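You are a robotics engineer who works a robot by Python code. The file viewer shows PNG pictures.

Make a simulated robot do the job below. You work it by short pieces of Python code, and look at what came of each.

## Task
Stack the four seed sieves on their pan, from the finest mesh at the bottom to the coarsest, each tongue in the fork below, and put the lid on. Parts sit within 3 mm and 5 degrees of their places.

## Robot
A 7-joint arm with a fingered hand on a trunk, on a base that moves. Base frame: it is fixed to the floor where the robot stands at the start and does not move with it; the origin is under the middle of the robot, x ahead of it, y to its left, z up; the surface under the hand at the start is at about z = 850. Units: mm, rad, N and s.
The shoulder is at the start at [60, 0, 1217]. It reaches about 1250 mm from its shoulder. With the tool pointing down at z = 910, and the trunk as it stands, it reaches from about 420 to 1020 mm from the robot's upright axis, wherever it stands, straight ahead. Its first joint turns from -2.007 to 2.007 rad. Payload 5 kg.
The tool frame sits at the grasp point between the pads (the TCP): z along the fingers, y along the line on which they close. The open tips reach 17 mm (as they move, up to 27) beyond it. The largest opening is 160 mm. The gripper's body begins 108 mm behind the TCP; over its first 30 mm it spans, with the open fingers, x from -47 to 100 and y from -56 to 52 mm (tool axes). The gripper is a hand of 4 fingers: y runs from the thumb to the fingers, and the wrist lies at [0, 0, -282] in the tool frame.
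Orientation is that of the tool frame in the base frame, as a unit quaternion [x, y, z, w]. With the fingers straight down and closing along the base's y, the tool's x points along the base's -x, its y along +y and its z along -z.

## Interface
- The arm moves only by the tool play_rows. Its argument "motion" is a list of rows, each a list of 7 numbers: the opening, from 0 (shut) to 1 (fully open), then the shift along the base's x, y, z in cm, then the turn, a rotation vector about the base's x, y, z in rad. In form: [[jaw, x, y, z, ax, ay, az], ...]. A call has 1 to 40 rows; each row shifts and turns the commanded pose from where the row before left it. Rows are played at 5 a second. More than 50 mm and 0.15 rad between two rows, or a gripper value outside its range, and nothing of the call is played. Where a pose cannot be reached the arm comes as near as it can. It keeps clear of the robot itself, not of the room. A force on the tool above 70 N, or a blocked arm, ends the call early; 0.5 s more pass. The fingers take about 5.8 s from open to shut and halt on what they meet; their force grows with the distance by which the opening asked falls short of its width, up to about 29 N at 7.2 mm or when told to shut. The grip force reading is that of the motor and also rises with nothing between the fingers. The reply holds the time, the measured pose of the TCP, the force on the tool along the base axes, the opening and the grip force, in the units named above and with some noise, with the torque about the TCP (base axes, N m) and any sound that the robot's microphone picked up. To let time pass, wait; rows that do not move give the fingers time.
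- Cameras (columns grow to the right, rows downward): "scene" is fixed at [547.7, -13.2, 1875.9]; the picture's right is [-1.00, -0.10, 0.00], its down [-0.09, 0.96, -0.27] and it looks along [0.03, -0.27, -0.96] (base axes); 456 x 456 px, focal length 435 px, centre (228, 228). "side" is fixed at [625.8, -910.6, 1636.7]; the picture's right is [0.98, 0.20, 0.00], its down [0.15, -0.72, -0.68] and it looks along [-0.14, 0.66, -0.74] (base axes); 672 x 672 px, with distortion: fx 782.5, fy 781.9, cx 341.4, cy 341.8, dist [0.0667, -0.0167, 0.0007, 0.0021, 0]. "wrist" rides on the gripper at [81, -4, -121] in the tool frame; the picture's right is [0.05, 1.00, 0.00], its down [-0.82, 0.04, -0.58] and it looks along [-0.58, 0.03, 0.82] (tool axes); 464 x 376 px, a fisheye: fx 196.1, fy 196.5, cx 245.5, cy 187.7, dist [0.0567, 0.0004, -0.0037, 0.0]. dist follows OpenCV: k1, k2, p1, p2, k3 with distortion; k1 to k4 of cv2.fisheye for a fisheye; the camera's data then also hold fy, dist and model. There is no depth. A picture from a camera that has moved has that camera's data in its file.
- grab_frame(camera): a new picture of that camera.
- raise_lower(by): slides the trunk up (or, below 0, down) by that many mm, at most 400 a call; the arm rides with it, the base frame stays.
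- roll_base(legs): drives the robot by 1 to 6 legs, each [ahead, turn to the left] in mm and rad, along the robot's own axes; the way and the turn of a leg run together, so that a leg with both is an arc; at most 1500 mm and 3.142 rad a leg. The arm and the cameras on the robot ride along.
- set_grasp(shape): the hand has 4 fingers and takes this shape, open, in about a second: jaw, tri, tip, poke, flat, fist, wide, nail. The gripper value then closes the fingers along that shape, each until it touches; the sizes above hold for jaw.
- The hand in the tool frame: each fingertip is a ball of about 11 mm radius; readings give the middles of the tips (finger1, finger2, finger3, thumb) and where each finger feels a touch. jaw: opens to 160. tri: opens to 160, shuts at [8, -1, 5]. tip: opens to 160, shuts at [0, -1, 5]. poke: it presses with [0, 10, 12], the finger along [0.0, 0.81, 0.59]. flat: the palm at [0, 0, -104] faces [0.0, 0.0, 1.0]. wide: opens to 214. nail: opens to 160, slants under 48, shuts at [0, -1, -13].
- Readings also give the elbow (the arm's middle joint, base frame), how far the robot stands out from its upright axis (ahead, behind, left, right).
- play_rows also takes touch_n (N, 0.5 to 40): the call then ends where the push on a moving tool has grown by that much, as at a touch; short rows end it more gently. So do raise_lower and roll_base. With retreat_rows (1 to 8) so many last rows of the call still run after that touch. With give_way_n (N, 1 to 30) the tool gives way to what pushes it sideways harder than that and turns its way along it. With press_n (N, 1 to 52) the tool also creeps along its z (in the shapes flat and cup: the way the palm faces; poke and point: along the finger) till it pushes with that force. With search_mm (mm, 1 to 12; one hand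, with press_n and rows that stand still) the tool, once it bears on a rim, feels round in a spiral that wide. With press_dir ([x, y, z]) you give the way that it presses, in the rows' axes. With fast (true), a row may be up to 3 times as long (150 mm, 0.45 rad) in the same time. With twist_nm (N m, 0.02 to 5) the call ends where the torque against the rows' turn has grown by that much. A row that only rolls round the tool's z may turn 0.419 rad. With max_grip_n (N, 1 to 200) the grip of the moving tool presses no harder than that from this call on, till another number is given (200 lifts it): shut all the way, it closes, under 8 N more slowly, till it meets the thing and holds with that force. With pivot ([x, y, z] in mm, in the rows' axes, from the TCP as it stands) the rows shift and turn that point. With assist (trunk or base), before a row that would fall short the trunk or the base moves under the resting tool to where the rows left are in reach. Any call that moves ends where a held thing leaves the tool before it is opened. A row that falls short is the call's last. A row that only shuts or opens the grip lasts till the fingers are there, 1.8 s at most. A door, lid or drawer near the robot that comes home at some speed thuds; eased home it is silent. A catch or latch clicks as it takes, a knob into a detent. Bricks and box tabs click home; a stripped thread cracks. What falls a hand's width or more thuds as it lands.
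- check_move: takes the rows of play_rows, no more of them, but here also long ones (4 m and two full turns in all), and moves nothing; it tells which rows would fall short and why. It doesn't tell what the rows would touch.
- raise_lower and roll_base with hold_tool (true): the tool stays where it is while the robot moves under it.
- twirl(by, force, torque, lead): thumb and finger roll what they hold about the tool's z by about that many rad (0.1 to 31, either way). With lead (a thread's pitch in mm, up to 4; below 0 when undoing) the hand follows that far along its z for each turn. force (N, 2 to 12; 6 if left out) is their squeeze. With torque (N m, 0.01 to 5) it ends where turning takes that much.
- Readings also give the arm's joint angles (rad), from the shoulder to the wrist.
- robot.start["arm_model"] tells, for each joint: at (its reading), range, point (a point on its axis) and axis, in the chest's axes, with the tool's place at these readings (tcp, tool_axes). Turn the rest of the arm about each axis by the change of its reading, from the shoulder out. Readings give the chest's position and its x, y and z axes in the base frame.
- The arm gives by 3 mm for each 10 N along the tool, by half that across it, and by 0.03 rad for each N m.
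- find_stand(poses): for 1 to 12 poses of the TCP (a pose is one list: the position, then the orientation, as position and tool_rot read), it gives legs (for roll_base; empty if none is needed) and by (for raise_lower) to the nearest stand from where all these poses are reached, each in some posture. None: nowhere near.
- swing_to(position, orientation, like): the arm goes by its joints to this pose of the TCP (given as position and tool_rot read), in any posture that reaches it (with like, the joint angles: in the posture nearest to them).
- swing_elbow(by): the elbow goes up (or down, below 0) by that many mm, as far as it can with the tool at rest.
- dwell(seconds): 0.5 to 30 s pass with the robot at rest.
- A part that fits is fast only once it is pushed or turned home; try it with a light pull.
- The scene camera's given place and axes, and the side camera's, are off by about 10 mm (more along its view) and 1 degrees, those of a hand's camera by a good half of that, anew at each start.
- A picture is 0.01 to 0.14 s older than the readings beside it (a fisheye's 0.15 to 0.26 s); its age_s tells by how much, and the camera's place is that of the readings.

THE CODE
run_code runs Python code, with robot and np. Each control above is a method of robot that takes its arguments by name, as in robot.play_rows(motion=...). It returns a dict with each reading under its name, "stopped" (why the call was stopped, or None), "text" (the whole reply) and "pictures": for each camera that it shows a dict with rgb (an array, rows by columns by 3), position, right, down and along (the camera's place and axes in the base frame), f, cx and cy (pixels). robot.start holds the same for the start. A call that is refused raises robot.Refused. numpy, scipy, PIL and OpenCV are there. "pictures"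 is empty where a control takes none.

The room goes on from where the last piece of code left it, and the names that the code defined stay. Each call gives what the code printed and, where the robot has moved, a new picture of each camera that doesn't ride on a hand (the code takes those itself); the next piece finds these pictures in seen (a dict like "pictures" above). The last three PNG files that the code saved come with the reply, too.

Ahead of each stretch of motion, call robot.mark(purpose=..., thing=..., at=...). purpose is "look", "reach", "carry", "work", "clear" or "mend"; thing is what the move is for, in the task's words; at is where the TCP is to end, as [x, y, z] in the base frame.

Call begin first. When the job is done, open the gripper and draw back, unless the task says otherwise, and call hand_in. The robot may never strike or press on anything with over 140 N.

Request:
begin()

```text
The code runs in /workdir/runs/start0.
t: 0.0
position: [357.9, -642.6, 1080.7]
tool_rot: [0.001, 1.0, -0.001, 0.0]
ft_force: [0.3, -0.2, -0.4]
torque: [0.01, 0.0, -0.03]
grip_width: 159.9
grip_force: 0.1
shape: jaw
fingertips: [[29.6, 89.9, 6.9], [0.1, 89.6, 6.2], [-30.3, 90.3, 6.7], [-0.2, -93.5, 4.0]]
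joint angles: [1.504, 0.654, 0.532, 1.623, -0.384, 0.97, -2.414]
elbow: [104.0, -334.3, 1588.6]
trunk travel left (down, up): [-572.0, 418.0]
robot x, y, heading: [-0.6, 4.1, -0.001]
stands out: [426.0, 310.0, 350.0, 751.0]
chest position: [-1.3, -0.8, 1217.3]
chest axes: [[1.0, 0.0, 0.0], [0.0, 1.0, 0.0002], [0.0, -0.0002, 1.0]]
at 0 s; pictures: scene, side
```

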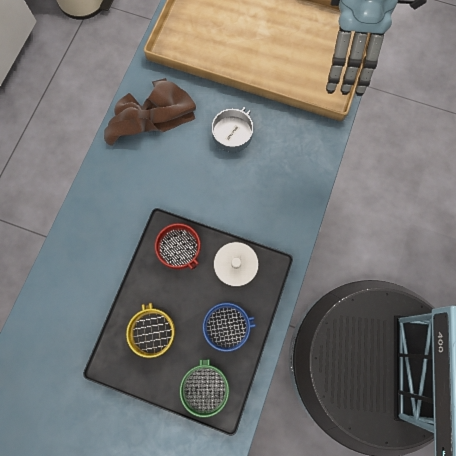

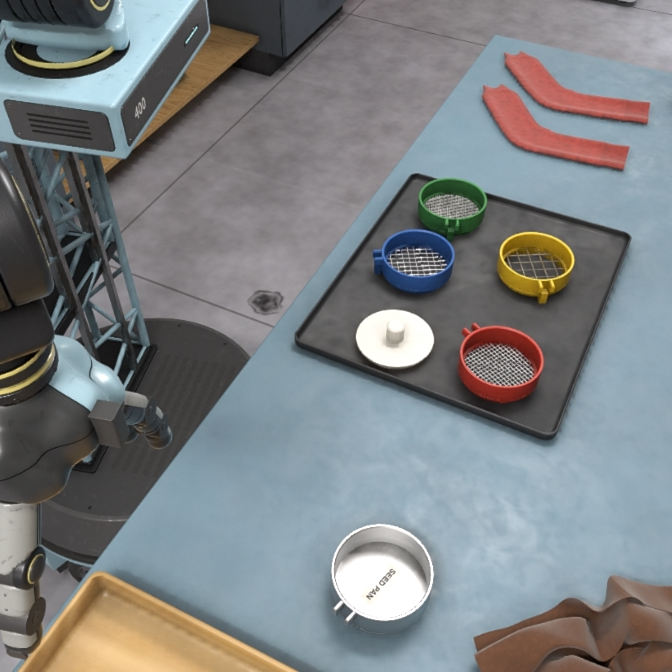

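```python
from PIL import Image
import cv2
print(robot.start.keys())
print(robot.start['arm_model'])
for k,v in robot.start['pictures'].items():
    print(k,{a:b for a,b in v.items() if a!='rgb'})
def grab(c):
    r=robot.grab_frame(camera=c)
    return r['pictures'][c]
def avg(c,n=8):
    ps=[grab(c) for _ in range(n)]
    p=dict(ps[0]); p['rgb']=np.mean([q['rgb'].astype(float) for q in ps],0)
    return p
sc=avg('scene'); sd=avg('side'); wr=grab('wrist')
print({a:b for a,b in wr.items() if a!='rgb'})
def crop(p,box,s,name):
    im=np.clip(p['rgb'],0,255).astype(np.uint8)[box[1]:box[3],box[0]:box[2]]
    im=cv2.resize(im,None,fx=s,fy=s,interpolation=cv2.INTER_CUBIC)
    Image.fromarray(im).save(name)
crop(sc,(110,210,280,430),5,'a.png')
crop(sd,(345,165,590,415),4,'b.png')
crop(wr,(0,0,464,376),2,'c.png')
```

```text
dict_keys(['stopped', 'text', 't', 'position', 'tool_rot', 'ft_force', 'torque', 'grip_width', 'grip_force', 'shape', 'fingertips', 'joint angles', 'elbow', 'trunk travel left (down, up)', 'robot x, y, heading', 'stands out', 'chest position', 'chest axes', 'pictures', 'arm_model'])
{'at': [1.50447, 0.65502, 0.53163, 1.62246, -0.3838, 0.96988, -2.41449], 'range': [[-1.95477, 1.95477], [-0.31416, 2.70526], [-2.56563, 2.56563], [0.03491, 2.56563], [-2.86234, 2.86234], [-2.00713, 2.00713], [-3.00197, 3.00197]], 'point': [[60.0, 0.2, -99.9], [60.0, 0.3, 0.1], [66.0, -90.7, 118.9], [103.9, -331.1, 373.3], [187.7, -449.7, 323.0], [359.5, -642.8, 145.9], [359.5, -642.8, 75.9]], 'axis': [[0.0, -0.0002, -1.0], [0.9978, 0.0662, 0.0], [0.0403, -0.6077, 0.7932], [0.8335, 0.4583, 0.3087], [0.5483, -0.6164, -0.5652], [0.7471, 0.6647, -0.0001], [0.0, -0.0002, -1.0]], 'slides': [False, False, False, False, False, False, False], 'tcp': [359.5, -642.9, -135.8], 'tool_axes':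 [[-1.0, 0.0, 0.0], [0.0, 1.0, -0.0002], [0.0, -0.0002, -1.0]]}
scene {'position': array([ 547.7,  -13.2, 1875.9]), 'right': array([-0.9951, -0.0985,  0.    ]), 'down': array([-0.0949,  0.9589, -0.2674]), 'along': array([ 0.0263, -0.2661, -0.9636]), 'f': 435.0, 'cx': 228.0, 'cy': 228.0, 'age_s': 0.051}
wrist {'position': array([ 277.8, -647.6, 1203.8]), 'right': array([-5.100e-02,  9.987e-01, -5.000e-04]), 'down': array([0.8148, 0.0419, 0.5782]), 'along': array([ 0.5775,  0.0292, -0.8159]), 'f': 196.1, 'cx': 245.5, 'cy': 187.7, 'fy': 196.5, 'dist': array([ 0.0567,  0.0004, -0.0037,  0.    ]), 'model': 'fisheye', 'age_s': 0.246}
side {'position': array([ 625.8, -910.6, 1636.7]), 'right': array([0.9788, 0.2047, 0.    ]), 'down': array([ 0.151 , -0.7219, -0.6753]), 'along': array([-0.1382,  0.661 , -0.7376]), 'f': 782.5, 'cx': 341.4, 'cy': 341.8, 'fy': 781.9, 'dist': array([ 0.0667, -0.0167,  0.0007,  0.0021,  0.    ]), 'model': 'radial', 'age_s': 0.055}
{'position': array([ 277.8, -647.6, 1203.8]), 'right': array([-5.100e-02,  9.987e-01, -5.000e-04]), 'down': array([0.8148, 0.0419, 0.5782]), 'along': array([ 0.5775,  0.0292, -0.8159]), 'f': 196.1, 'cx': 245.5, 'cy': 187.7, 'fy': 196.5, 'dist': array([ 0.0567,  0.0004, -0.0037,  0.    ]), 'model': 'fisheye', 'age_s': 0.246}
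at 0 s; pictures: a.png, b.png, c.png
```

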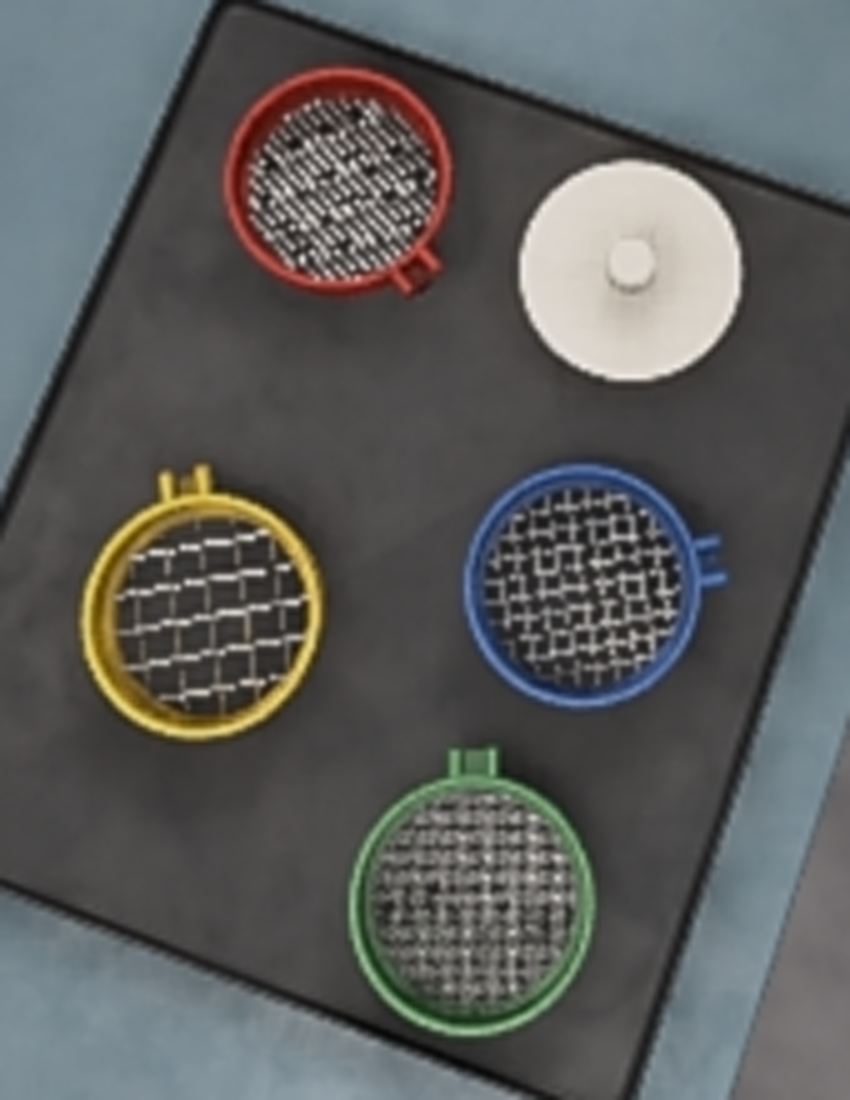

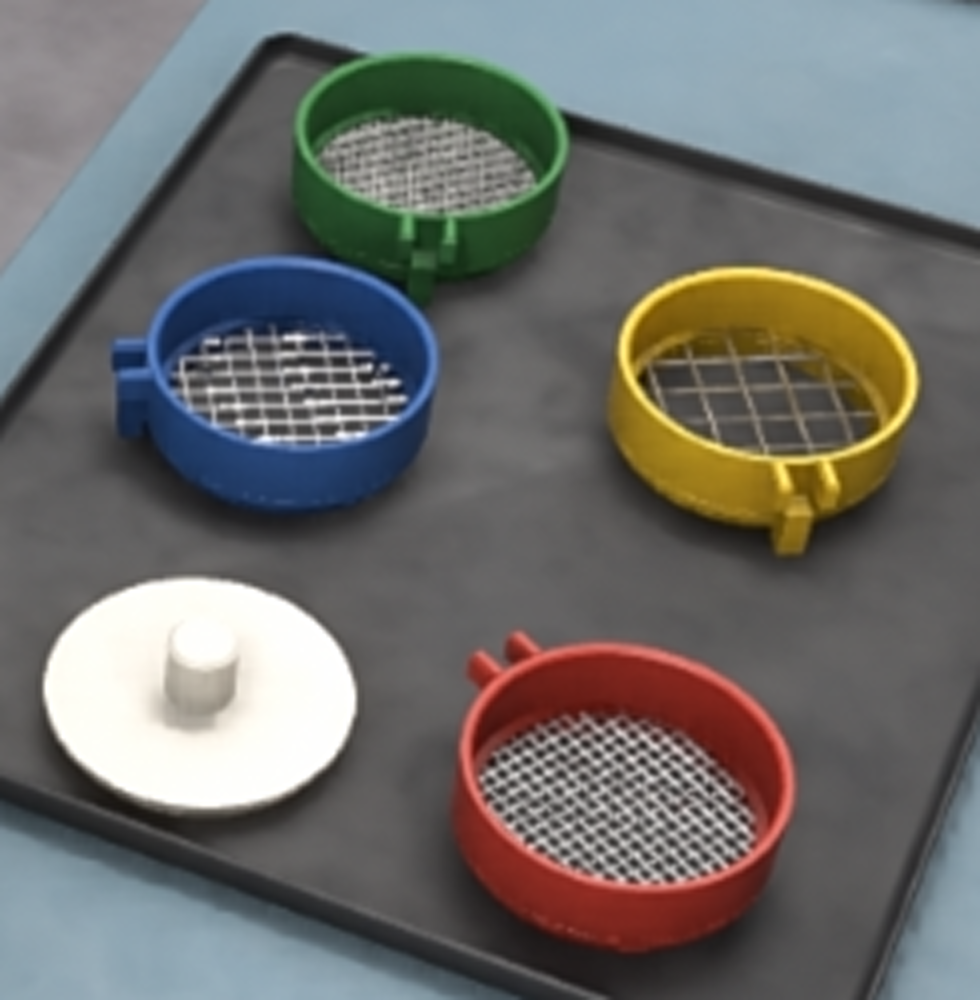

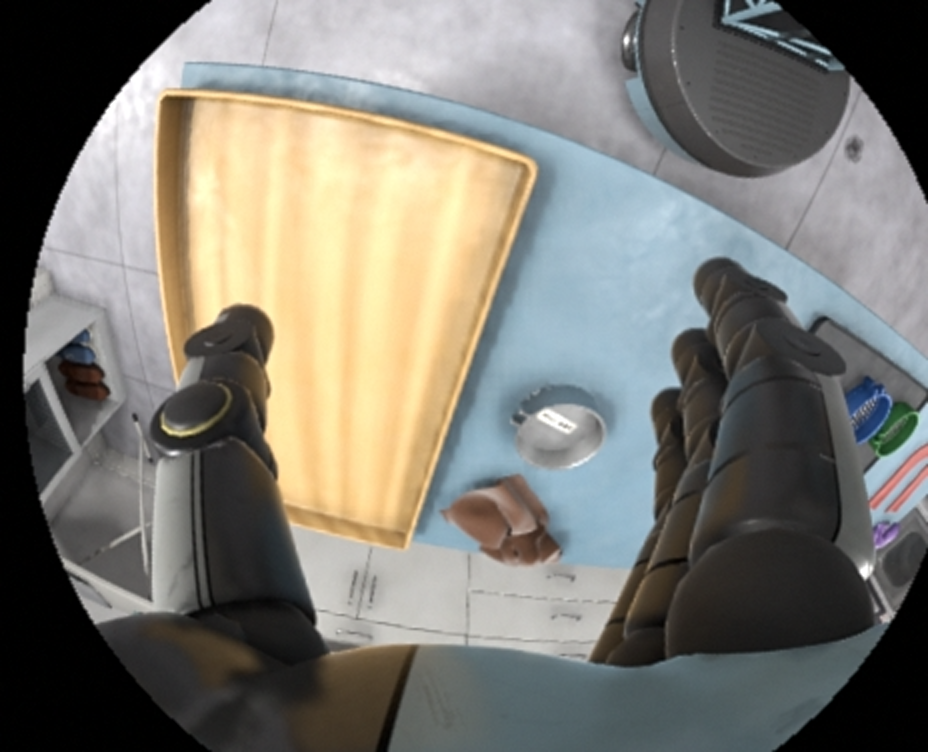

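```python
crop(sd,(320,510,445,645),8,'a.png')
crop(sc,(200,98,268,160),14,'b.png')
crop(sd,(365,170,495,300),8,'c.png')
```

```text
at 0 s; pictures: a.png, b.png, c.png
```

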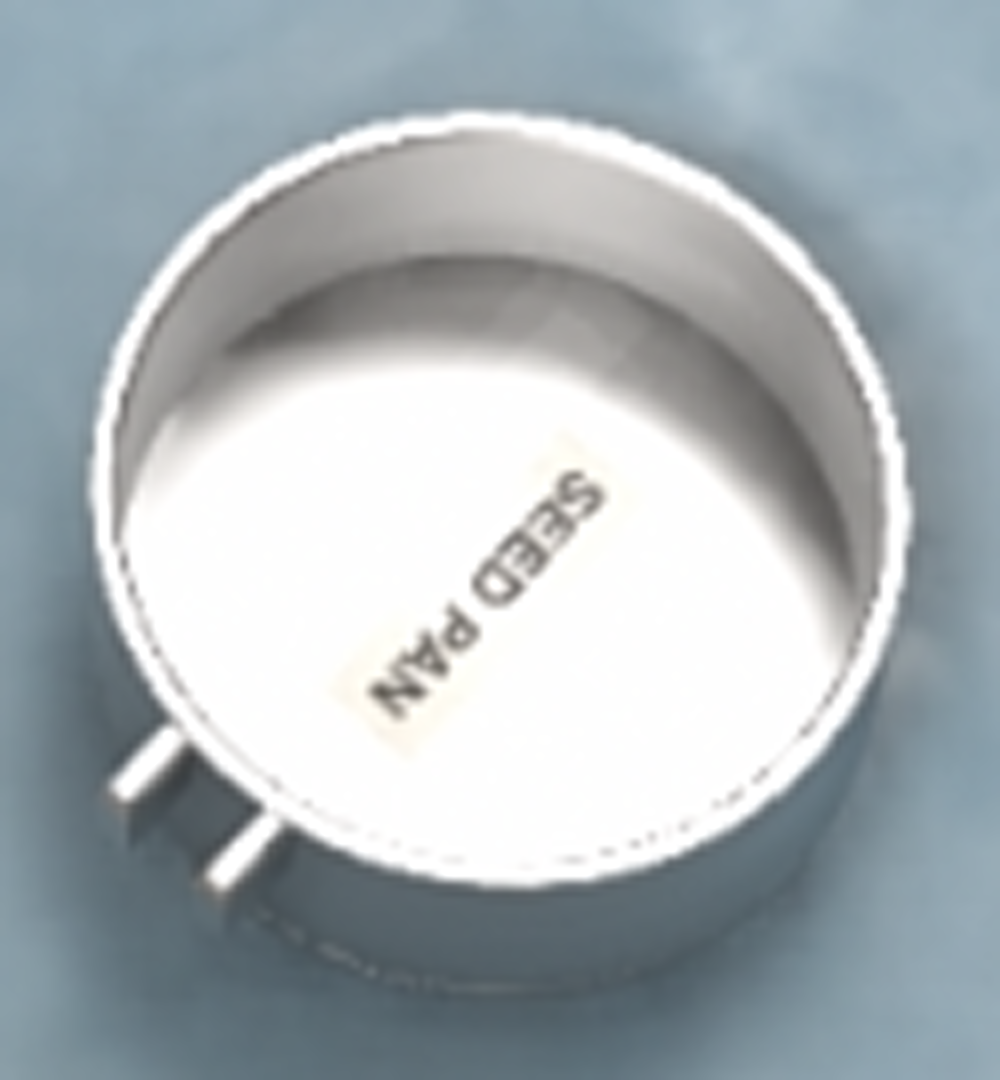

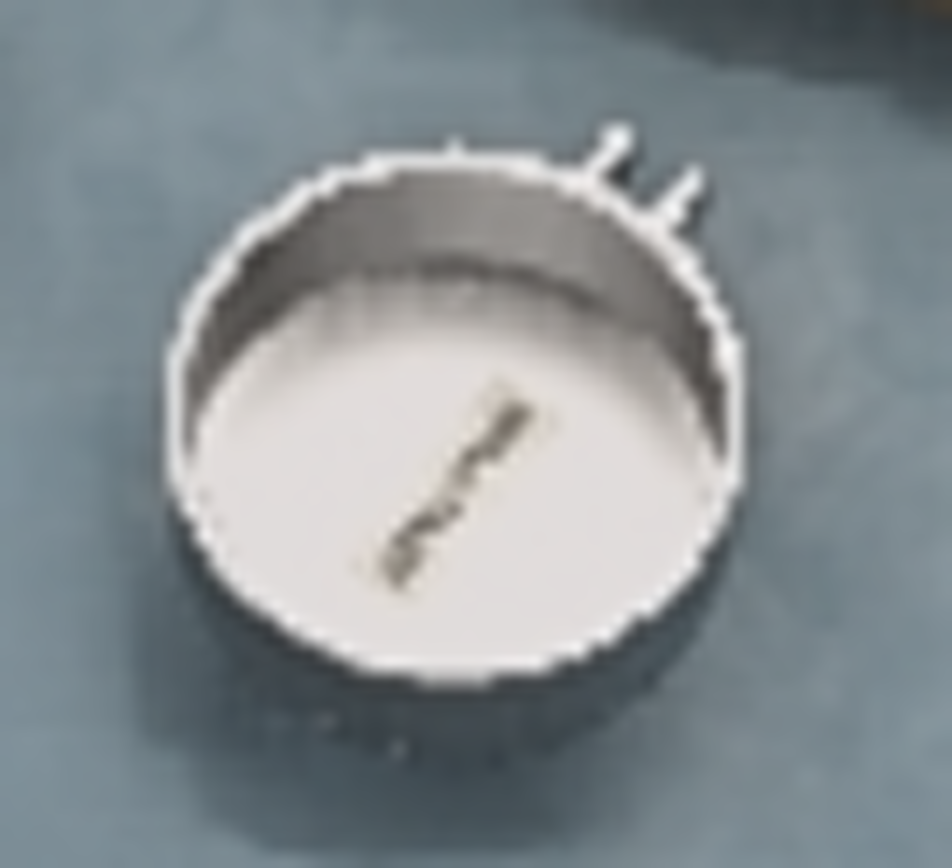

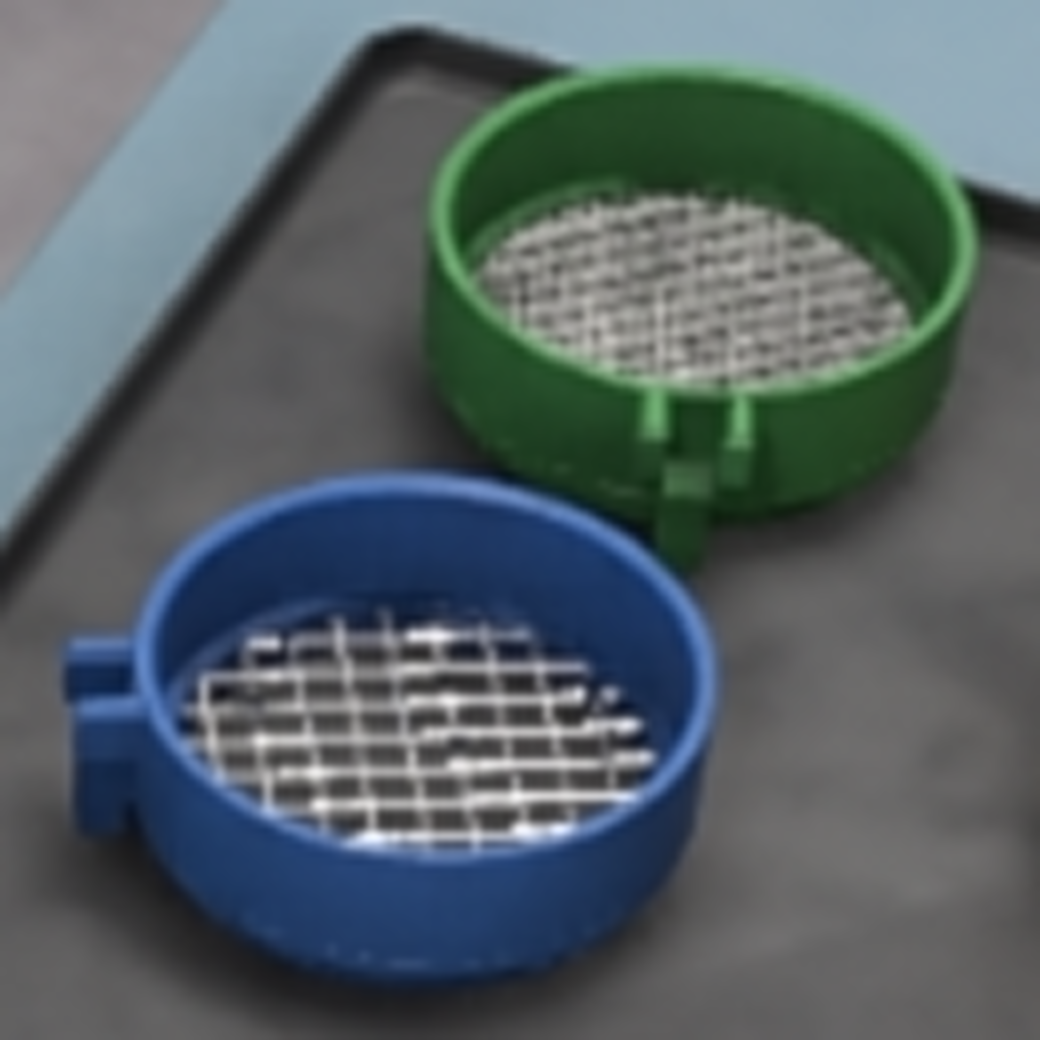

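```python
from scipy.spatial.transform import Rotation as Rot
from scipy.optimize import least_squares
from scipy.ndimage import map_coordinates
def Rc(p):
    M=np.array([p['right'],p['down'],p['along']],float)
    u,s,vt=np.linalg.svd(M); return u@vt
def proj(p,X):
    X=np.atleast_2d(X).astype(float); c=(X-p['position'])@Rc(p).T
    fx=p['f']; fy=p.get('fy',fx); m=p.get('model')
    if m=='fisheye':
        r=np.hypot(c[:,0],c[:,1]); th=np.arctan2(r,c[:,2]); k=p['dist']
        td=th*(1+k[0]*th**2+k[1]*th**4+k[2]*th**6+k[3]*th**8)
        x=c[:,0]/np.maximum(r,1e-9)*td; y=c[:,1]/np.maximum(r,1e-9)*td
    else:
        x=c[:,0]/c[:,2]; y=c[:,1]/c[:,2]
        if m=='radial':
            k1,k2,p1,p2,k3=p['dist']; r2=x*x+y*y; g=1+k1*r2+k2*r2**2+k3*r2**3
            x,y=x*g+2*p1*x*y+p2*(r2+2*x*x), y*g+p1*(r2+2*y*y)+2*p2*x*y
    return np.c_[p['cx']+fx*x,p['cy']+fy*y]
def ray(p,uv):
    uv=np.atleast_2d(uv).astype(float); fx=p['f']; fy=p.get('fy',fx); m=p.get('model')
    x=(uv[:,0]-p['cx'])/fx; y=(uv[:,1]-p['cy'])/fy
    if m=='fisheye':
        td=np.hypot(x,y); th=td.copy(); k=p['dist']
        for _ in range(30): th=td/(1+k[0]*th**2+k[1]*th**4+k[2]*th**6+k[3]*th**8)
        d=np.c_[x/np.maximum(td,1e-9)*np.sin(th),y/np.maximum(td,1e-9)*np.sin(th),np.cos(th)]
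    else:
        if m=='radial':
            q=cv2.undistortPoints(np.c_[x,y].reshape(-1,1,2),np.eye(3),np.array(p['dist'])).reshape(-1,2); x,y=q.T
        d=np.c_[x,y,np.ones_like(x)]; d/=np.linalg.norm(d,axis=1)[:,None]
    return d@Rc(p)
def onz(p,uv,z):
    d=ray(p,uv); t=(z-p['position'][2])/d[:,2]; return p['position']+d*t[:,None]
def tri(obs):
    A=np.zeros((3,3));b=np.zeros(3);L=[]
    for p,uv in obs:
        d=ray(p,uv)[0];M=np.eye(3)-np.outer(d,d);A+=M;b+=M@p['position'];L.append((M,p['position']))
    X=np.linalg.solve(A,b); return X,[round(float(np.linalg.norm(M@(X-o))),1) for M,o in L]
# continuous pixel coords: pixel i covers [i,i+1]
cs={'pan':((200+455/14,98+418/14),(320+502/8,510+498/8)),
'red':((110+339/5,210+181/5),(345+627/4,165+770/4)),
'blue':((110+583/5,210+585/5),(345+292/4,165+354/4)),
'yellow':((110+201/5,210+616/5),(345+767/4,165+365/4)),
'green':((110+472/5,210+905/5),(345+432/4,165+136/4)),
'knob':((110+631/5,210+262/5),(345+203/4,165+643/4))}
for k,(a,b) in cs.items():
    print(k,tri([(sc,a),(sd,b)]))
print(tri([(sc,cs['pan'][0]),(wr,(561/2,433/2))]),tri([(sd,cs['pan'][1]),(wr,(561/2,433/2))]))
wr=avg('wrist')
crop(wr,(245,182,315,242),14,'a.png')
```

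```text
pan (array([ 590.37136921, -544.6836803 ,  893.00648719]), [1.4, 1.4])
red (array([ 687.86109294, -229.51124511,  893.24644241]), [1.8, 1.8])
blue (array([557.20071016, -58.46431842, 897.28008862]), [1.9, 1.9])
yellow (array([722.40819709, -28.95155171, 895.58573691]), [1.8, 1.8])
green (array([591.25420227,  77.67252829, 896.94054323]), [2.4, 2.4])
knob (array([ 549.21327495, -204.28750334,  895.79757979]), [1.5, 1.5])
(array([ 588.42187604, -551.80925366,  876.93815521]), [1.9, 1.9]) (array([ 590.02142559, -544.12901479,  877.31451806]), [6.6, 6.6])
at 0 s; pictures: a.png
```

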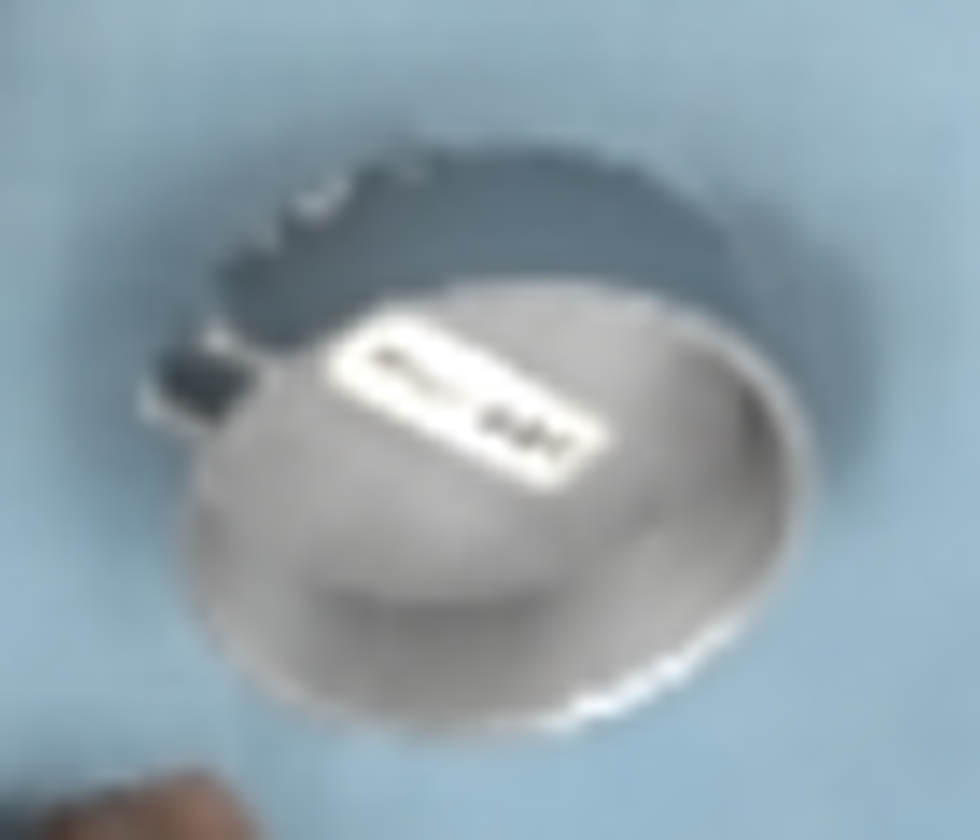

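```python
def samp(p,X,order=3):
    uv=proj(p,X)-0.5
    return np.stack([map_coordinates(np.asarray(p['rgb'],float)[...,i],[uv[:,1],uv[:,0]],order=order,mode='nearest') for i in range(3)],-1)
def ortho(p,c,h=80,s=2.0):
    n=int(2*h*s); g=(np.arange(n)+.5)/s-h
    xx,yy=np.meshgrid(g,-g); X=np.c_[xx.ravel()+c[0],yy.ravel()+c[1],np.full(n*n,c[2])]
    return np.clip(samp(p,X).reshape(n,n,3),0,255).astype(np.uint8)
C0={k:tri([(sc,a),(sd,b)])[0] for k,(a,b) in cs.items()}
def ridge(p,c,R,n=120,w=5,axes=np.eye(3)):
    a=np.arange(n)*2*np.pi/n; r=np.arange(-w,w+.01,.1)+R
    D=np.c_[np.cos(a),np.sin(a),0*a]@axes
    X=np.array(c)+D[:,None,:]*r[None,:,None]
    I=samp(p,X.reshape(-1,3)).reshape(n,len(r),3)
    return a,r,X,I
chan={'pan':[1,1,1],'red':[1,0,0],'blue':[-.3,-.3,1],'yellow':[1,1,-.3],'green':[-.2,1,-.4]}
def circfit(P):
    f=lambda x:np.hypot(P[:,0]-x[0],P[:,1]-x[1])-x[2]
    s=least_squares(f,[*P[:,:2].mean(0),50],loss='cauchy',f_scale=.4); return s.x,f(s.x)
rows=[]
for p,nm in((sc,'scene'),(sd,'side')):
    ims=[]
    for k in chan:
        c=C0[k].copy();R=51
        for it in range(3):
            a,r,X,I=ridge(p,c,R,w=5 if it==0 else 3)
            j=(I@np.array(chan[k])).argmax(1); P=X[np.arange(len(a)),j]
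            x,e=circfit(P); c[:2]=x[:2];R=x[2]
        print(nm,k,c.round(1),round(R,2),np.median(abs(e)).round(2))
        ims.append(ortho(p,c,75,2.5))
    rows.append(np.hstack(ims))
Image.fromarray(np.vstack(rows)).save('a.png')
```

```text
scene pan [ 589.2 -546.8  893. ] 50.28 0.31
scene red [ 686.9 -231.5  893.2] 50.33 0.2
scene blue [555.6 -58.9 897.3] 49.9 0.1
scene yellow [720.7 -29.8 895.6] 49.99 0.1
scene green [589.2  77.  896.9] 50.02 0.1
side pan [ 590.9 -542.4  893. ] 50.22 0.2
side red [ 689.3 -226.7  893.2] 50.23 0.2
side blue [559.  -57.4 897.3] 49.95 0.2
side yellow [724.2 -27.8 895.6] 50.09 0.2
side green [593.2  80.  896.9] 50.0 0.2
at 0 s; pictures: a.png
```

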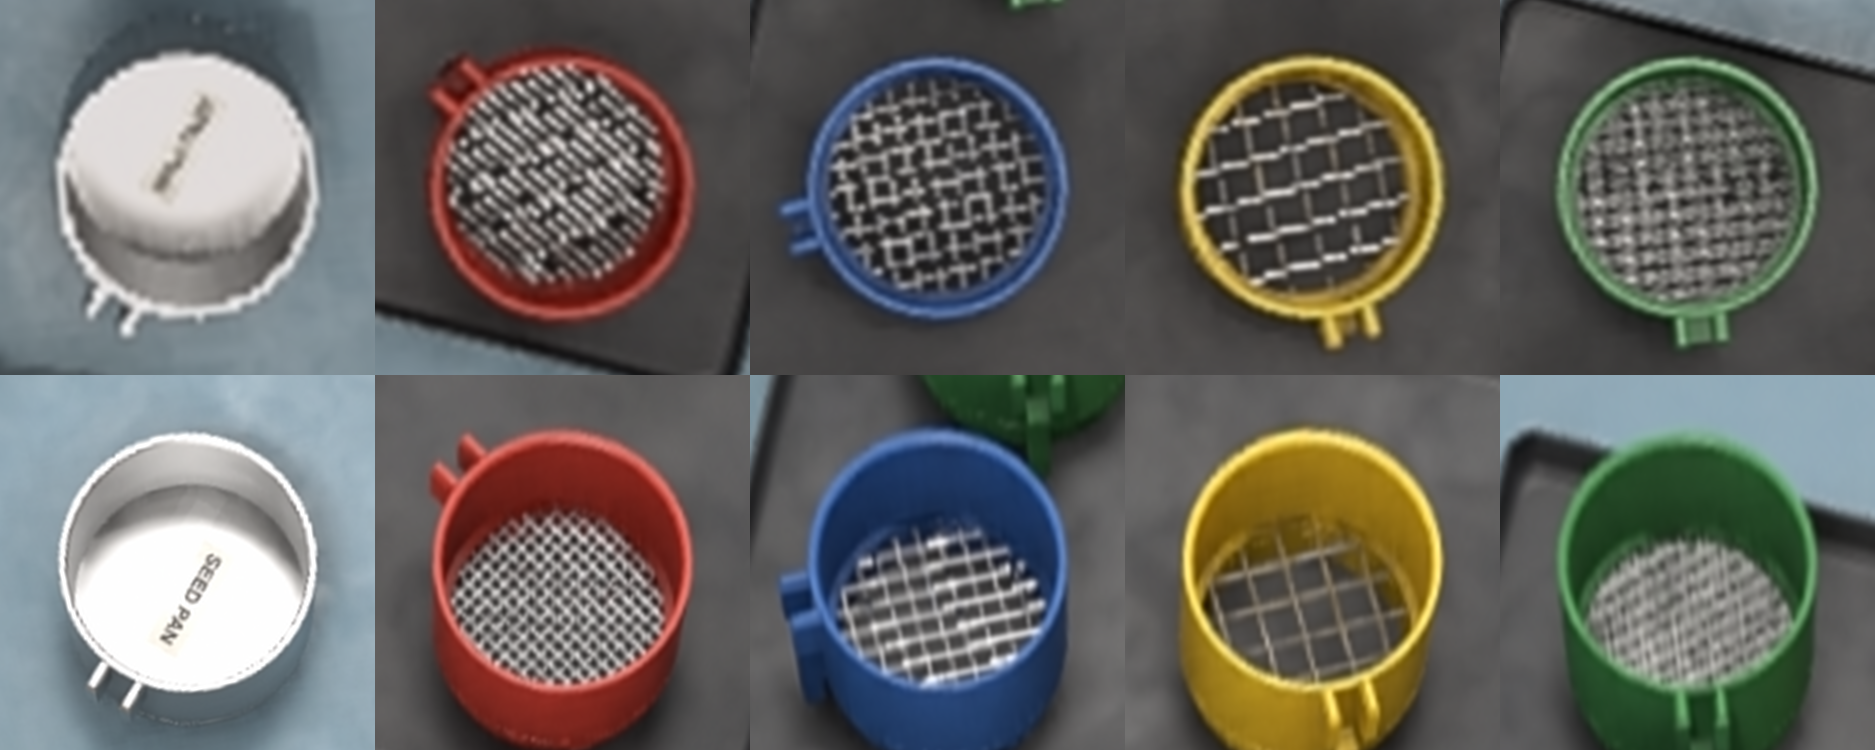

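```python
r=robot.grab_frame(camera='wrist'); print(r.keys()); print(r['text'])
for _ in range(4):
    r=robot.grab_frame(camera='wrist'); p=r['pictures']['wrist']; print(p['position'],p['right'],r.get('position'),r.get('tool_rot'))
def Ryaw(deg):
    a=np.radians(deg); x=np.array([np.cos(a),np.sin(a),0]); z=np.array([0,0,-1.]); return Rot.from_matrix(np.c_[x,np.cross(z,x),z])
cmdP=np.array([359.,-643.,1081.]); cmdR=Ryaw(180)
def chk(seq):
    P=cmdP;R=cmdR;rows=[]
    for p,y in seq:
        R2=Ryaw(y); rows.append([1,*((np.array(p)-P)/10),*(R2*R.inv()).as_rotvec()]);P=np.array(p);R=R2
    return robot.check_move(motion=[[float(v) for v in r] for r in rows])['text']
print(chk([((520,-480,1050),160),((590,78,1000),95),((590,78,890),95),((590,78,980),95),((590,-545,980),62),((590,-545,920),62),((590,-545,1000),62),((688,-230,980),-44),((688,-230,890),-44),((688,-230,1000),-44),((590,-545,1100),62)]))
```

```text
dict_keys(['stopped', 'text', 'taken', 'pictures'])
taken
[ 277.8 -647.6 1203.8] [-5.100e-02  9.987e-01 -5.000e-04] None None
[ 277.8 -647.6 1203.8] [-5.100e-02  9.987e-01 -5.000e-04] None None
[ 277.8 -647.6 1203.8] [-5.100e-02  9.987e-01 -5.000e-04] None None
[ 277.8 -647.6 1203.8] [-5.100e-02  9.987e-01 -5.000e-04] None None
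every row is in reach
fingertips at the last pose, as now bent (base frame): [[684.0, -561.0, 1093.0], [670.0, -587.0, 1093.0], [656.0, -614.0, 1093.0], [509.0, -502.0, 1096.0]]
at 0 s; pictures: scene, side
```

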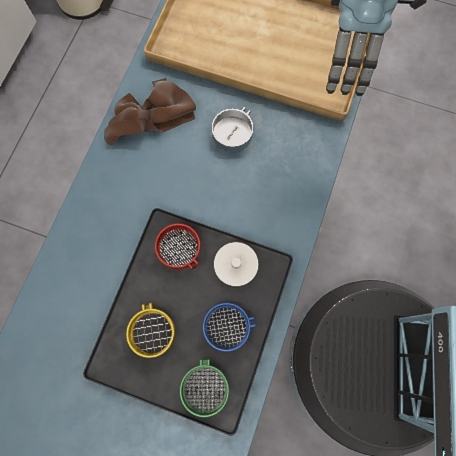

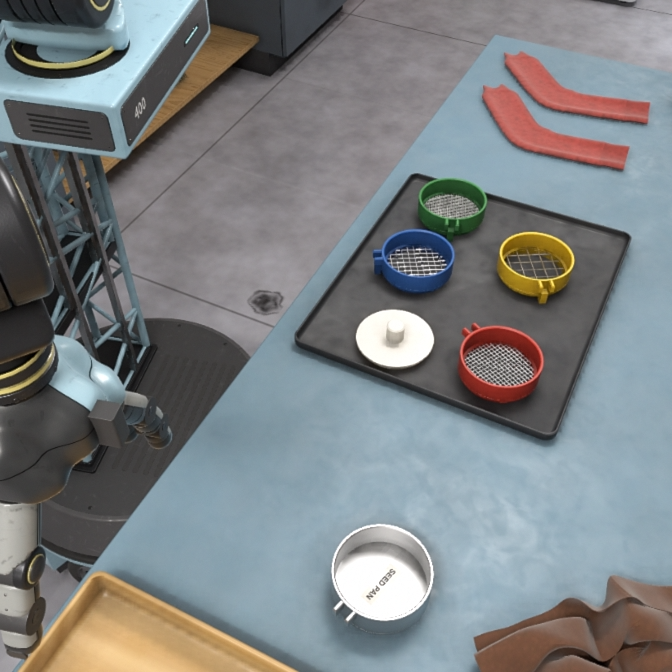

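```python
from scipy.interpolate import CubicSpline
from scipy.spatial.transform import Slerp
cmdP=np.array([358.6,-643.4,1082.]); cmdR=Ryaw(180); cmdJ=1.0; cmdY=180.
def show(r):
    R=Rot.from_quat(r['tool_rot']).as_matrix()
    print('stopped:',r['stopped'],'| t',r['t'],'pos',r['position'],'cmd',cmdP.round(1),'yaw %.2f'%np.degrees(np.arctan2(R[1,0],R[0,0])),'z',R[:,2].round(3))
    print('  ',{k:r[k] for k in r if k not in('stopped','text','t','position','tool_rot','pictures','chest axes','stands out','trunk travel left (down, up)','shape')})
def bez(pts,u):
    pts=[np.array(p,float) for p in pts]
    while len(pts)>1: pts=[a*(1-u)+b*u for a,b in zip(pts,pts[1:])]
    return pts[0]
def plan(to,yaw=None,jaw=None,via=(),v=42,w=0.13,turn=(0,1),jw=(0,1),nmin=2):
    yaw=cmdY if yaw is None else yaw; jaw=cmdJ if jaw is None else jaw
    U=np.linspace(0,1,400); Q=np.array([bez([cmdP,*via,to],u) for u in U]); L=np.r_[0,np.cumsum(np.linalg.norm(np.diff(Q,axis=0),axis=1)+1e-9)]
    for n in range(nmin,41):
        t=np.arange(n+1)/n; vel=np.minimum(1,np.minimum(np.arange(n)+.7,n-np.arange(n)-.3)/3.); s=np.r_[0,np.cumsum(vel)]/vel.sum()
        P=np.c_[[np.interp(s*L[-1],L,Q[:,i]) for i in range(3)]].T
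        Y=cmdY+(yaw-cmdY)*np.clip((s-turn[0])/(turn[1]-turn[0]),0,1); J=cmdJ+(jaw-cmdJ)*np.clip((t-jw[0])/(jw[1]-jw[0]),0,1)
        dP=np.diff(P,axis=0); dY=np.radians(np.diff(Y))
        if np.linalg.norm(dP,axis=1).max()<=v and abs(dY).max()<=w: break
    return [[float(J[i+1]),*map(float,dP[i]/10),0.,0.,float(dY[i])] for i in range(n)],yaw,jaw,P
def go(to,yaw=None,jaw=None,via=(),v=42,w=0.13,turn=(0,1),jw=(0,1),nmin=2,**kw):
    global cmdP,cmdY,cmdJ,last
    rows,yaw,jaw,P=plan(to,yaw,jaw,via,v,w,turn,jw,nmin)
    last=robot.play_rows(motion=rows,**kw)
    cmdP=np.array(to,float);cmdY=yaw;cmdJ=jaw
    if last['stopped']: cmdP=np.array(last['position'],float); print(last['text'])
    show(last); return last
views={'start':dict(wr=wr,r=robot.start,cmd=(cmdP.copy(),cmdY))}
def look(name,fixed=False):
    d=dict(wr=avg('wrist',6),r=last,cmd=(cmdP.copy(),cmdY))
    d['sd']=avg('side',6); d['sc']=avg('scene',4)
    views[name]=d; print(name,d['wr']['position'],d['wr']['right'],d['wr']['along']); return d
robot.mark(purpose='reach',thing='finest (green) sieve',at=[591,78,890])
go((535,-470,1020),yaw=145,via=[(470,-590,1050)])
d=look('v1'); crop(d['wr'],(0,0,464,376),2.5,'a.png')
```

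```text
stopped: None | t 2.2 pos [536.0, -469.6, 1019.8] cmd [ 535. -470. 1020.] yaw 144.98 z [-0.001 -0.002 -1.   ]
   {'ft_force': [0.0, 0.8, 0.6], 'torque': [0.0, 0.0, 0.02], 'grip_width': 159.9, 'grip_force': 0.0, 'fingertips': [[30.4, 90.1, 5.6], [-0.1, 89.7, 6.4], [-29.7, 90.4, 5.6], [-0.2, -93.5, 4.0]], 'joint angles': [1.045, 0.632, 0.36, 1.773, -0.3, 0.791, -1.496], 'elbow': [239.1, -278.6, 1596.3], "joints allow a turn about the tool's z of": [5.585, -2.094], 'robot x, y, heading': [-0.6, 4.1, -0.001], 'chest position': [-1.0, -0.6, 1217.3]}
v1 [ 467.2 -426.4 1141.8] [ 0.5309  0.8474 -0.0024] [ 0.4878 -0.3079 -0.8168]
at 2 s; pictures: scene, side, a.png
```

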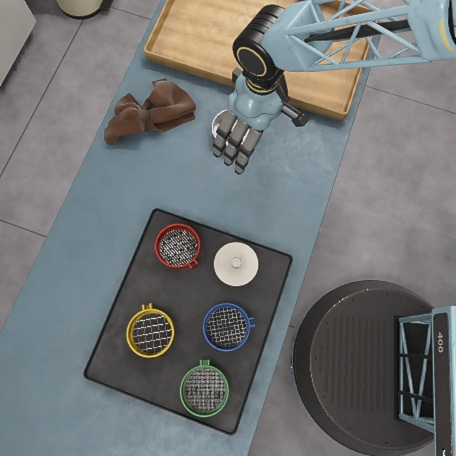

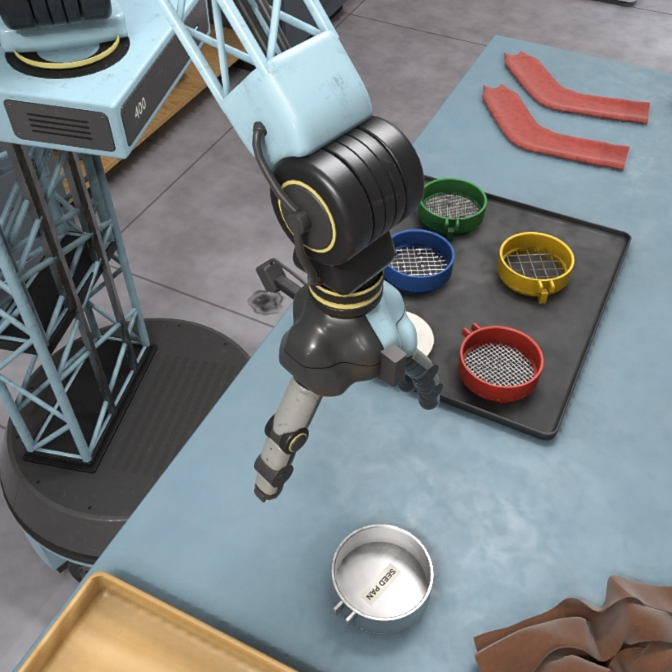

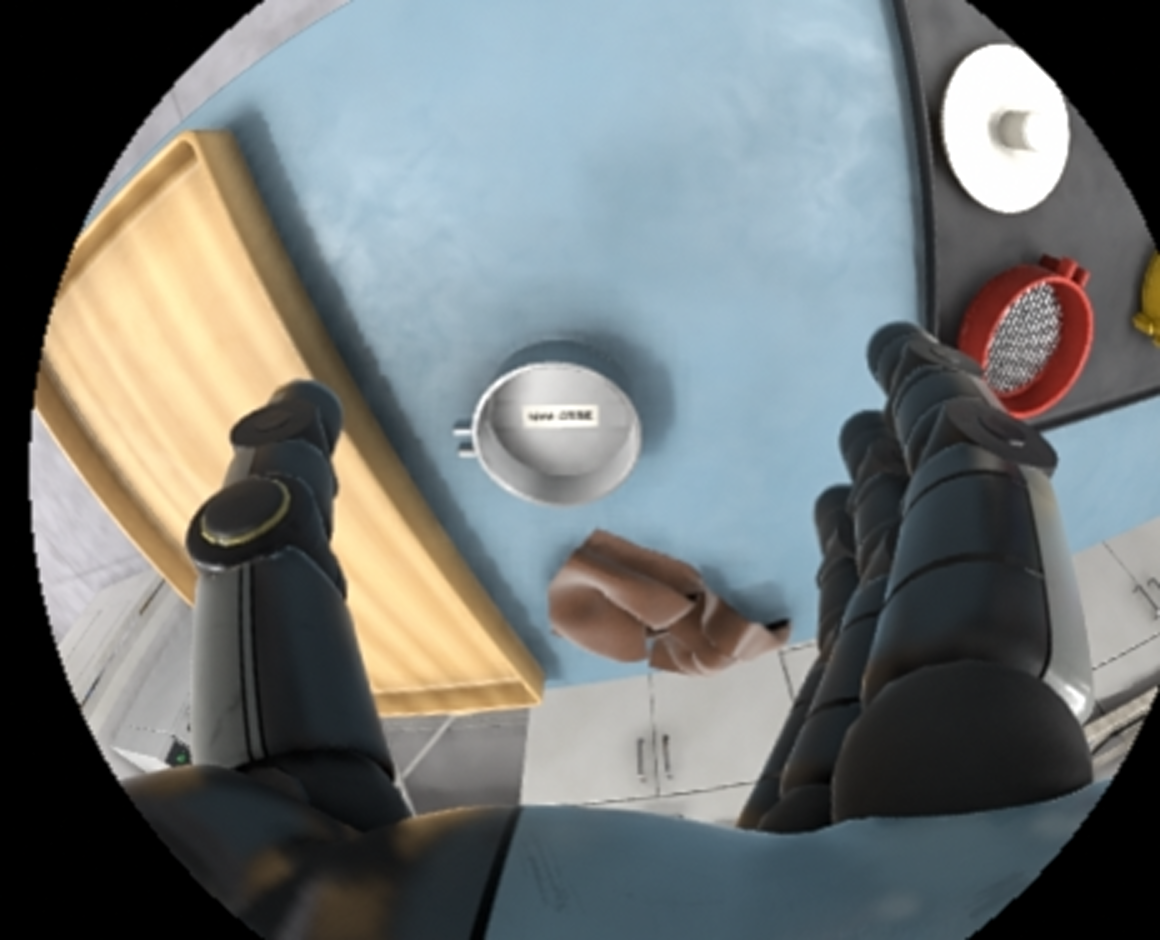

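```python
go((590,74,965),yaw=95.5,jaw=0.86,via=[(590,-250,1020),(590,50,1020)])
d=look('v2'); crop(d['wr'],(0,0,464,376),2.5,'a.png')
```

```text
stopped: None | t 5.9 pos [591.9, 75.7, 963.7] cmd [590.  74. 965.] yaw 95.51 z [-0.002  0.004 -1.   ]
   {'ft_force': [-0.4, -0.3, -0.5], 'torque': [0.03, -0.01, -0.01], 'grip_width': 138.6, 'grip_force': 0.0, 'fingertips': [[30.0, 76.9, 8.7], [-0.4, 77.0, 7.9], [-30.2, 77.3, 8.1], [0.0, -76.1, 5.8]], 'joint angles': [0.003, 0.517, 0.168, 2.14, -0.168, 0.497, 0.192], 'elbow': [343.5, 6.3, 1627.8], "joints allow a turn about the tool's z of": [4.014, -4.014], 'robot x, y, heading': [-0.6, 4.1, -0.001], 'chest position': [-1.3, -0.4, 1217.2]}
v2 [ 579.   155.3 1086.2] [ 9.887e-01  1.499e-01 -5.000e-04] [ 0.086  -0.5703 -0.817 ]
at 6 s; pictures: scene, side, a.png
```

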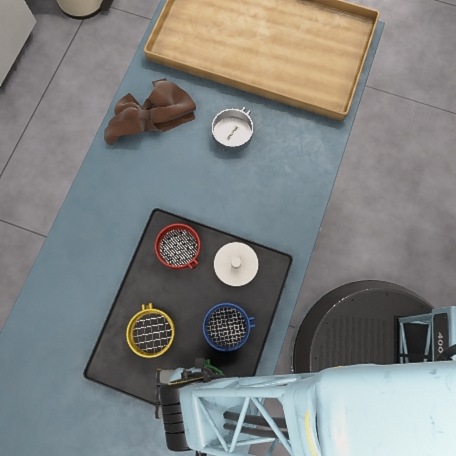

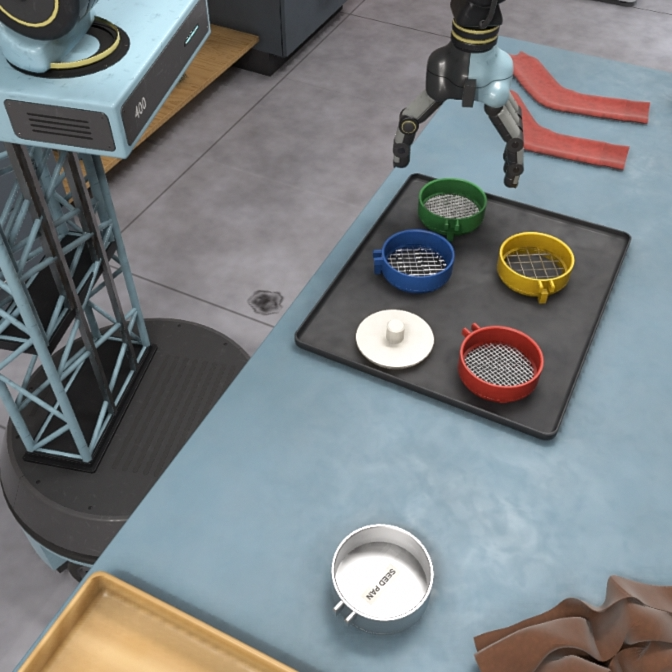

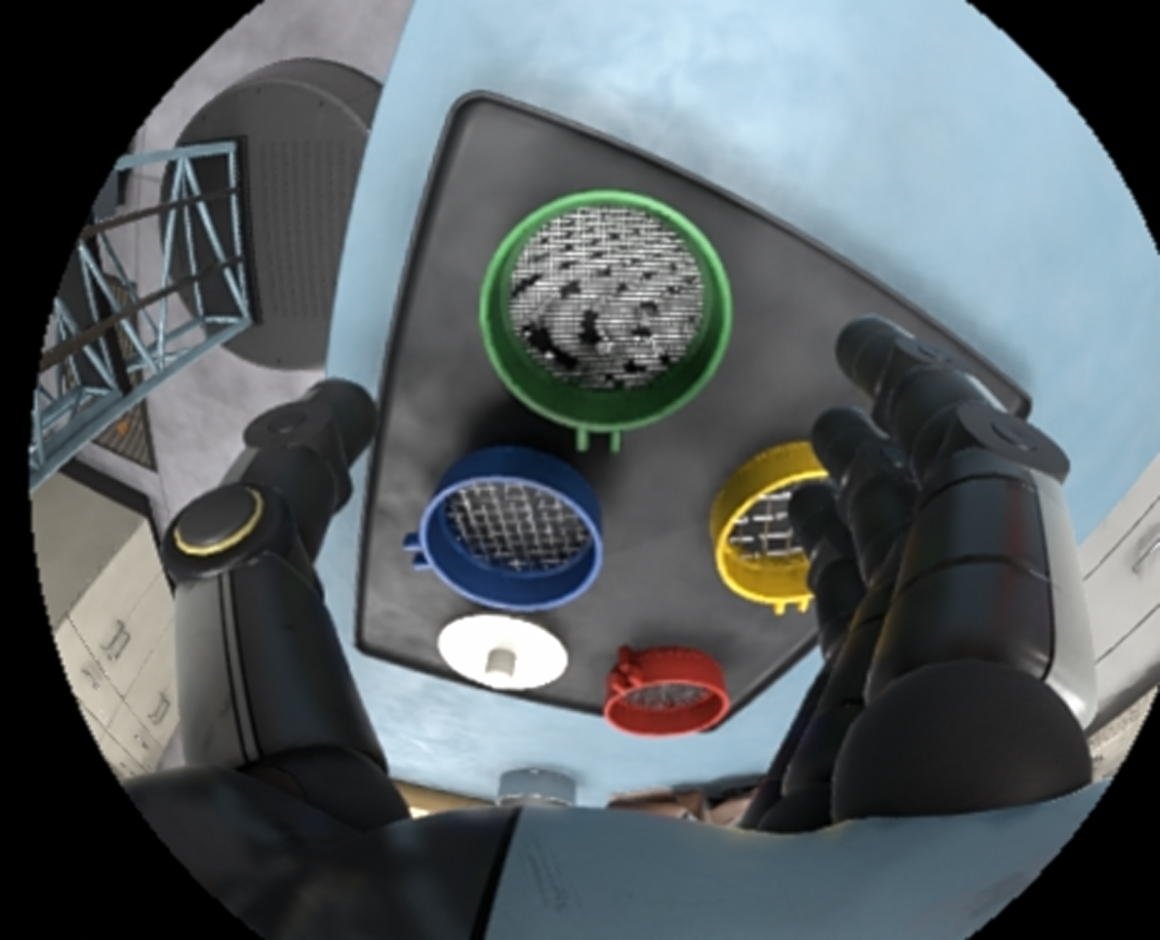

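```python
from scipy.ndimage import spline_filter
def corr(p,x):
    q=dict(p); R=Rc(p); q['position']=p['position']+R.T@np.array(x[:3]); R2=Rot.from_rotvec(x[3:6]).as_matrix()@R
    q['right'],q['down'],q['along']=R2; return q
def rimpts(p,k,c,R=50.5,ws=(7,3,2.5),mask=None):
    c=np.array(c,float)
    for w in ws:
        a,r,X,I=ridge(p,c,R,w=w+2.5)
        g=I@np.array(chan[k]); m=25
        resp=np.minimum(g[:,m:-m]-g[:,:-2*m],g[:,m:-m]-g[:,2*m:])
        j=resp.argmax(1)+m; ok=resp.max(1)>3
        P=X[np.arange(len(a)),j]
        if mask is not None: ok&=mask(proj(p,P))
        f=lambda x:np.hypot(P[:,0]-x[0],P[:,1]-x[1])-x[2]
        s=least_squares(lambda x:f(x)[ok],[c[0],c[1],R],loss='cauchy',f_scale=.5); c[:2]=s.x[:2];R=s.x[2]
    # final: middle between steepest rise and steepest fall
    a,r,X,I=ridge(p,c,R,w=4.5); g=I@np.array(chan[k]); dg=np.gradient(g,axis=1); h=len(r)//2
    j1=dg[:,:h].argmax(1); j2=dg[:,h:].argmin(1)+h; i=np.arange(len(a))
    P=(X[i,j1]+X[i,j2])/2; wd=(j2-j1)*.1
    ok=(dg[i,j1]>.3)&(dg[i,j2]<-.3)&(abs(wd-np.median(wd))<1.5)
    if mask is not None: ok&=mask(proj(p,P))
    x,e=circfit(P[ok]); c[:2]=x[:2]
    return proj(p,P[ok][abs(e)<1]),c,x[2],np.median(wd[ok]),np.median(abs(e))
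OBS=[]
def addobs(cam,vn,p,k,c,**kw):
    uv,c,R,wd,e=rimpts(p,k,c,**kw); OBS.append((cam,vn,p,k,uv)); print(cam,vn,k,c.round(1),'R %.2f w %.1f e %.2f n %d'%(R,wd,e,len(uv))); return uv
for k in chan:
    addobs('sc','s',sc,k,C0[k]); addobs('sd','s',sd,k,C0[k])
W={n:views[n]['wr'] for n in views}
for vn,k,uv in [('start','pan',(245+497/14,182+505/14)),('v1','pan',(557/2.5,436/2.5)),('v1','red',(1037/2.5,343/2.5)),('v2','green',(607/2.5,318/2.5)),('v2','blue',(514/2.5,552/2.5)),('v2','yellow',(783/2.5,546/2.5)),('v2','red',(667/2.5,710/2.5))]:
    c=onz(W[vn],uv,890)[0]
    addobs('wr',vn,W[vn],k,c,mask=(lambda u:u[:,0]<315) if k=='yellow' else None)
def overlay(p,pts,name,box=None,s=3,cols=None):
    box=box or (0,0,p['rgb'].shape[1],p['rgb'].shape[0])
    im=np.clip(p['rgb'],0,255).astype(np.uint8)[box[1]:box[3],box[0]:box[2]]
    im=cv2.resize(im,None,fx=s,fy=s,interpolation=cv2.INTER_CUBIC)
    for i,uv in enumerate(pts):
        for u in uv: cv2.circle(im,(int(round((u[0]-box[0])*s-.5)),int(round((u[1]-box[1])*s-.5))),1,cols[i] if cols else (255,0,255),-1)
    Image.fromarray(im).save(name)
overlay(W['v1'],[o[4] for o in OBS if o[1]=='v1'],'a.png');overlay(W['v2'],[o[4] for o in OBS if o[1]=='v2'],'b.png',(140,60,350,310),5)
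Image.fromarray(np.hstack([ortho(W['v2'],(590,78,862),50,5),ortho(sd,(688,-228,862),50,5),ortho(W['v1'],(688,-228,862),50,5)])).save('c.png')
```

```text
sc s pan [ 589.1 -546.2  893. ] R 50.62 w 3.7 e 0.27 n 109
sd s pan [ 590.9 -542.6  893. ] R 50.34 w 2.5 e 0.12 n 116
sc s red [ 686.9 -231.6  893.2] R 50.38 w 3.9 e 0.14 n 103
sd s red [ 689.3 -226.7  893.2] R 50.16 w 3.5 e 0.17 n 108
sc s blue [555.5 -58.9 897.3] R 50.12 w 3.5 e 0.09 n 112
sd s blue [559.  -57.1 897.3] R 49.99 w 4.0 e 0.17 n 99
sc s yellow [720.7 -29.8 895.6] R 50.10 w 3.8 e 0.10 n 99
sd s yellow [724.2 -27.7 895.6] R 50.00 w 3.7 e 0.16 n 116
sc s green [589.1  76.9 896.9] R 50.15 w 3.2 e 0.07 n 108
sd s green [593.1  80.  896.9] R 49.98 w 3.9 e 0.19 n 80
wr start pan [ 584.  -552.2  890. ] R 49.42 w 5.0 e 0.52 n 46
wr v1 pan [ 580.5 -540.5  890. ] R 49.47 w 3.3 e 0.32 n 69
wr v1 red [ 687.3 -226.5  890. ] R 49.53 w 5.2 e 0.36 n 70
wr v2 green [585.   91.4 890. ] R 50.94 w 3.5 e 0.15 n 118
wr v2 blue [549.5 -47.  890. ] R 51.00 w 3.9 e 0.20 n 99
wr v2 yellow [712.4 -18.2 890. ] R 48.05 w 4.5 e 0.30 n 23
wr v2 red [ 681.2 -221.5  890. ] R 50.50 w 6.1 e 0.29 n 61
at 6 s; pictures: a.png, b.png, c.png
```

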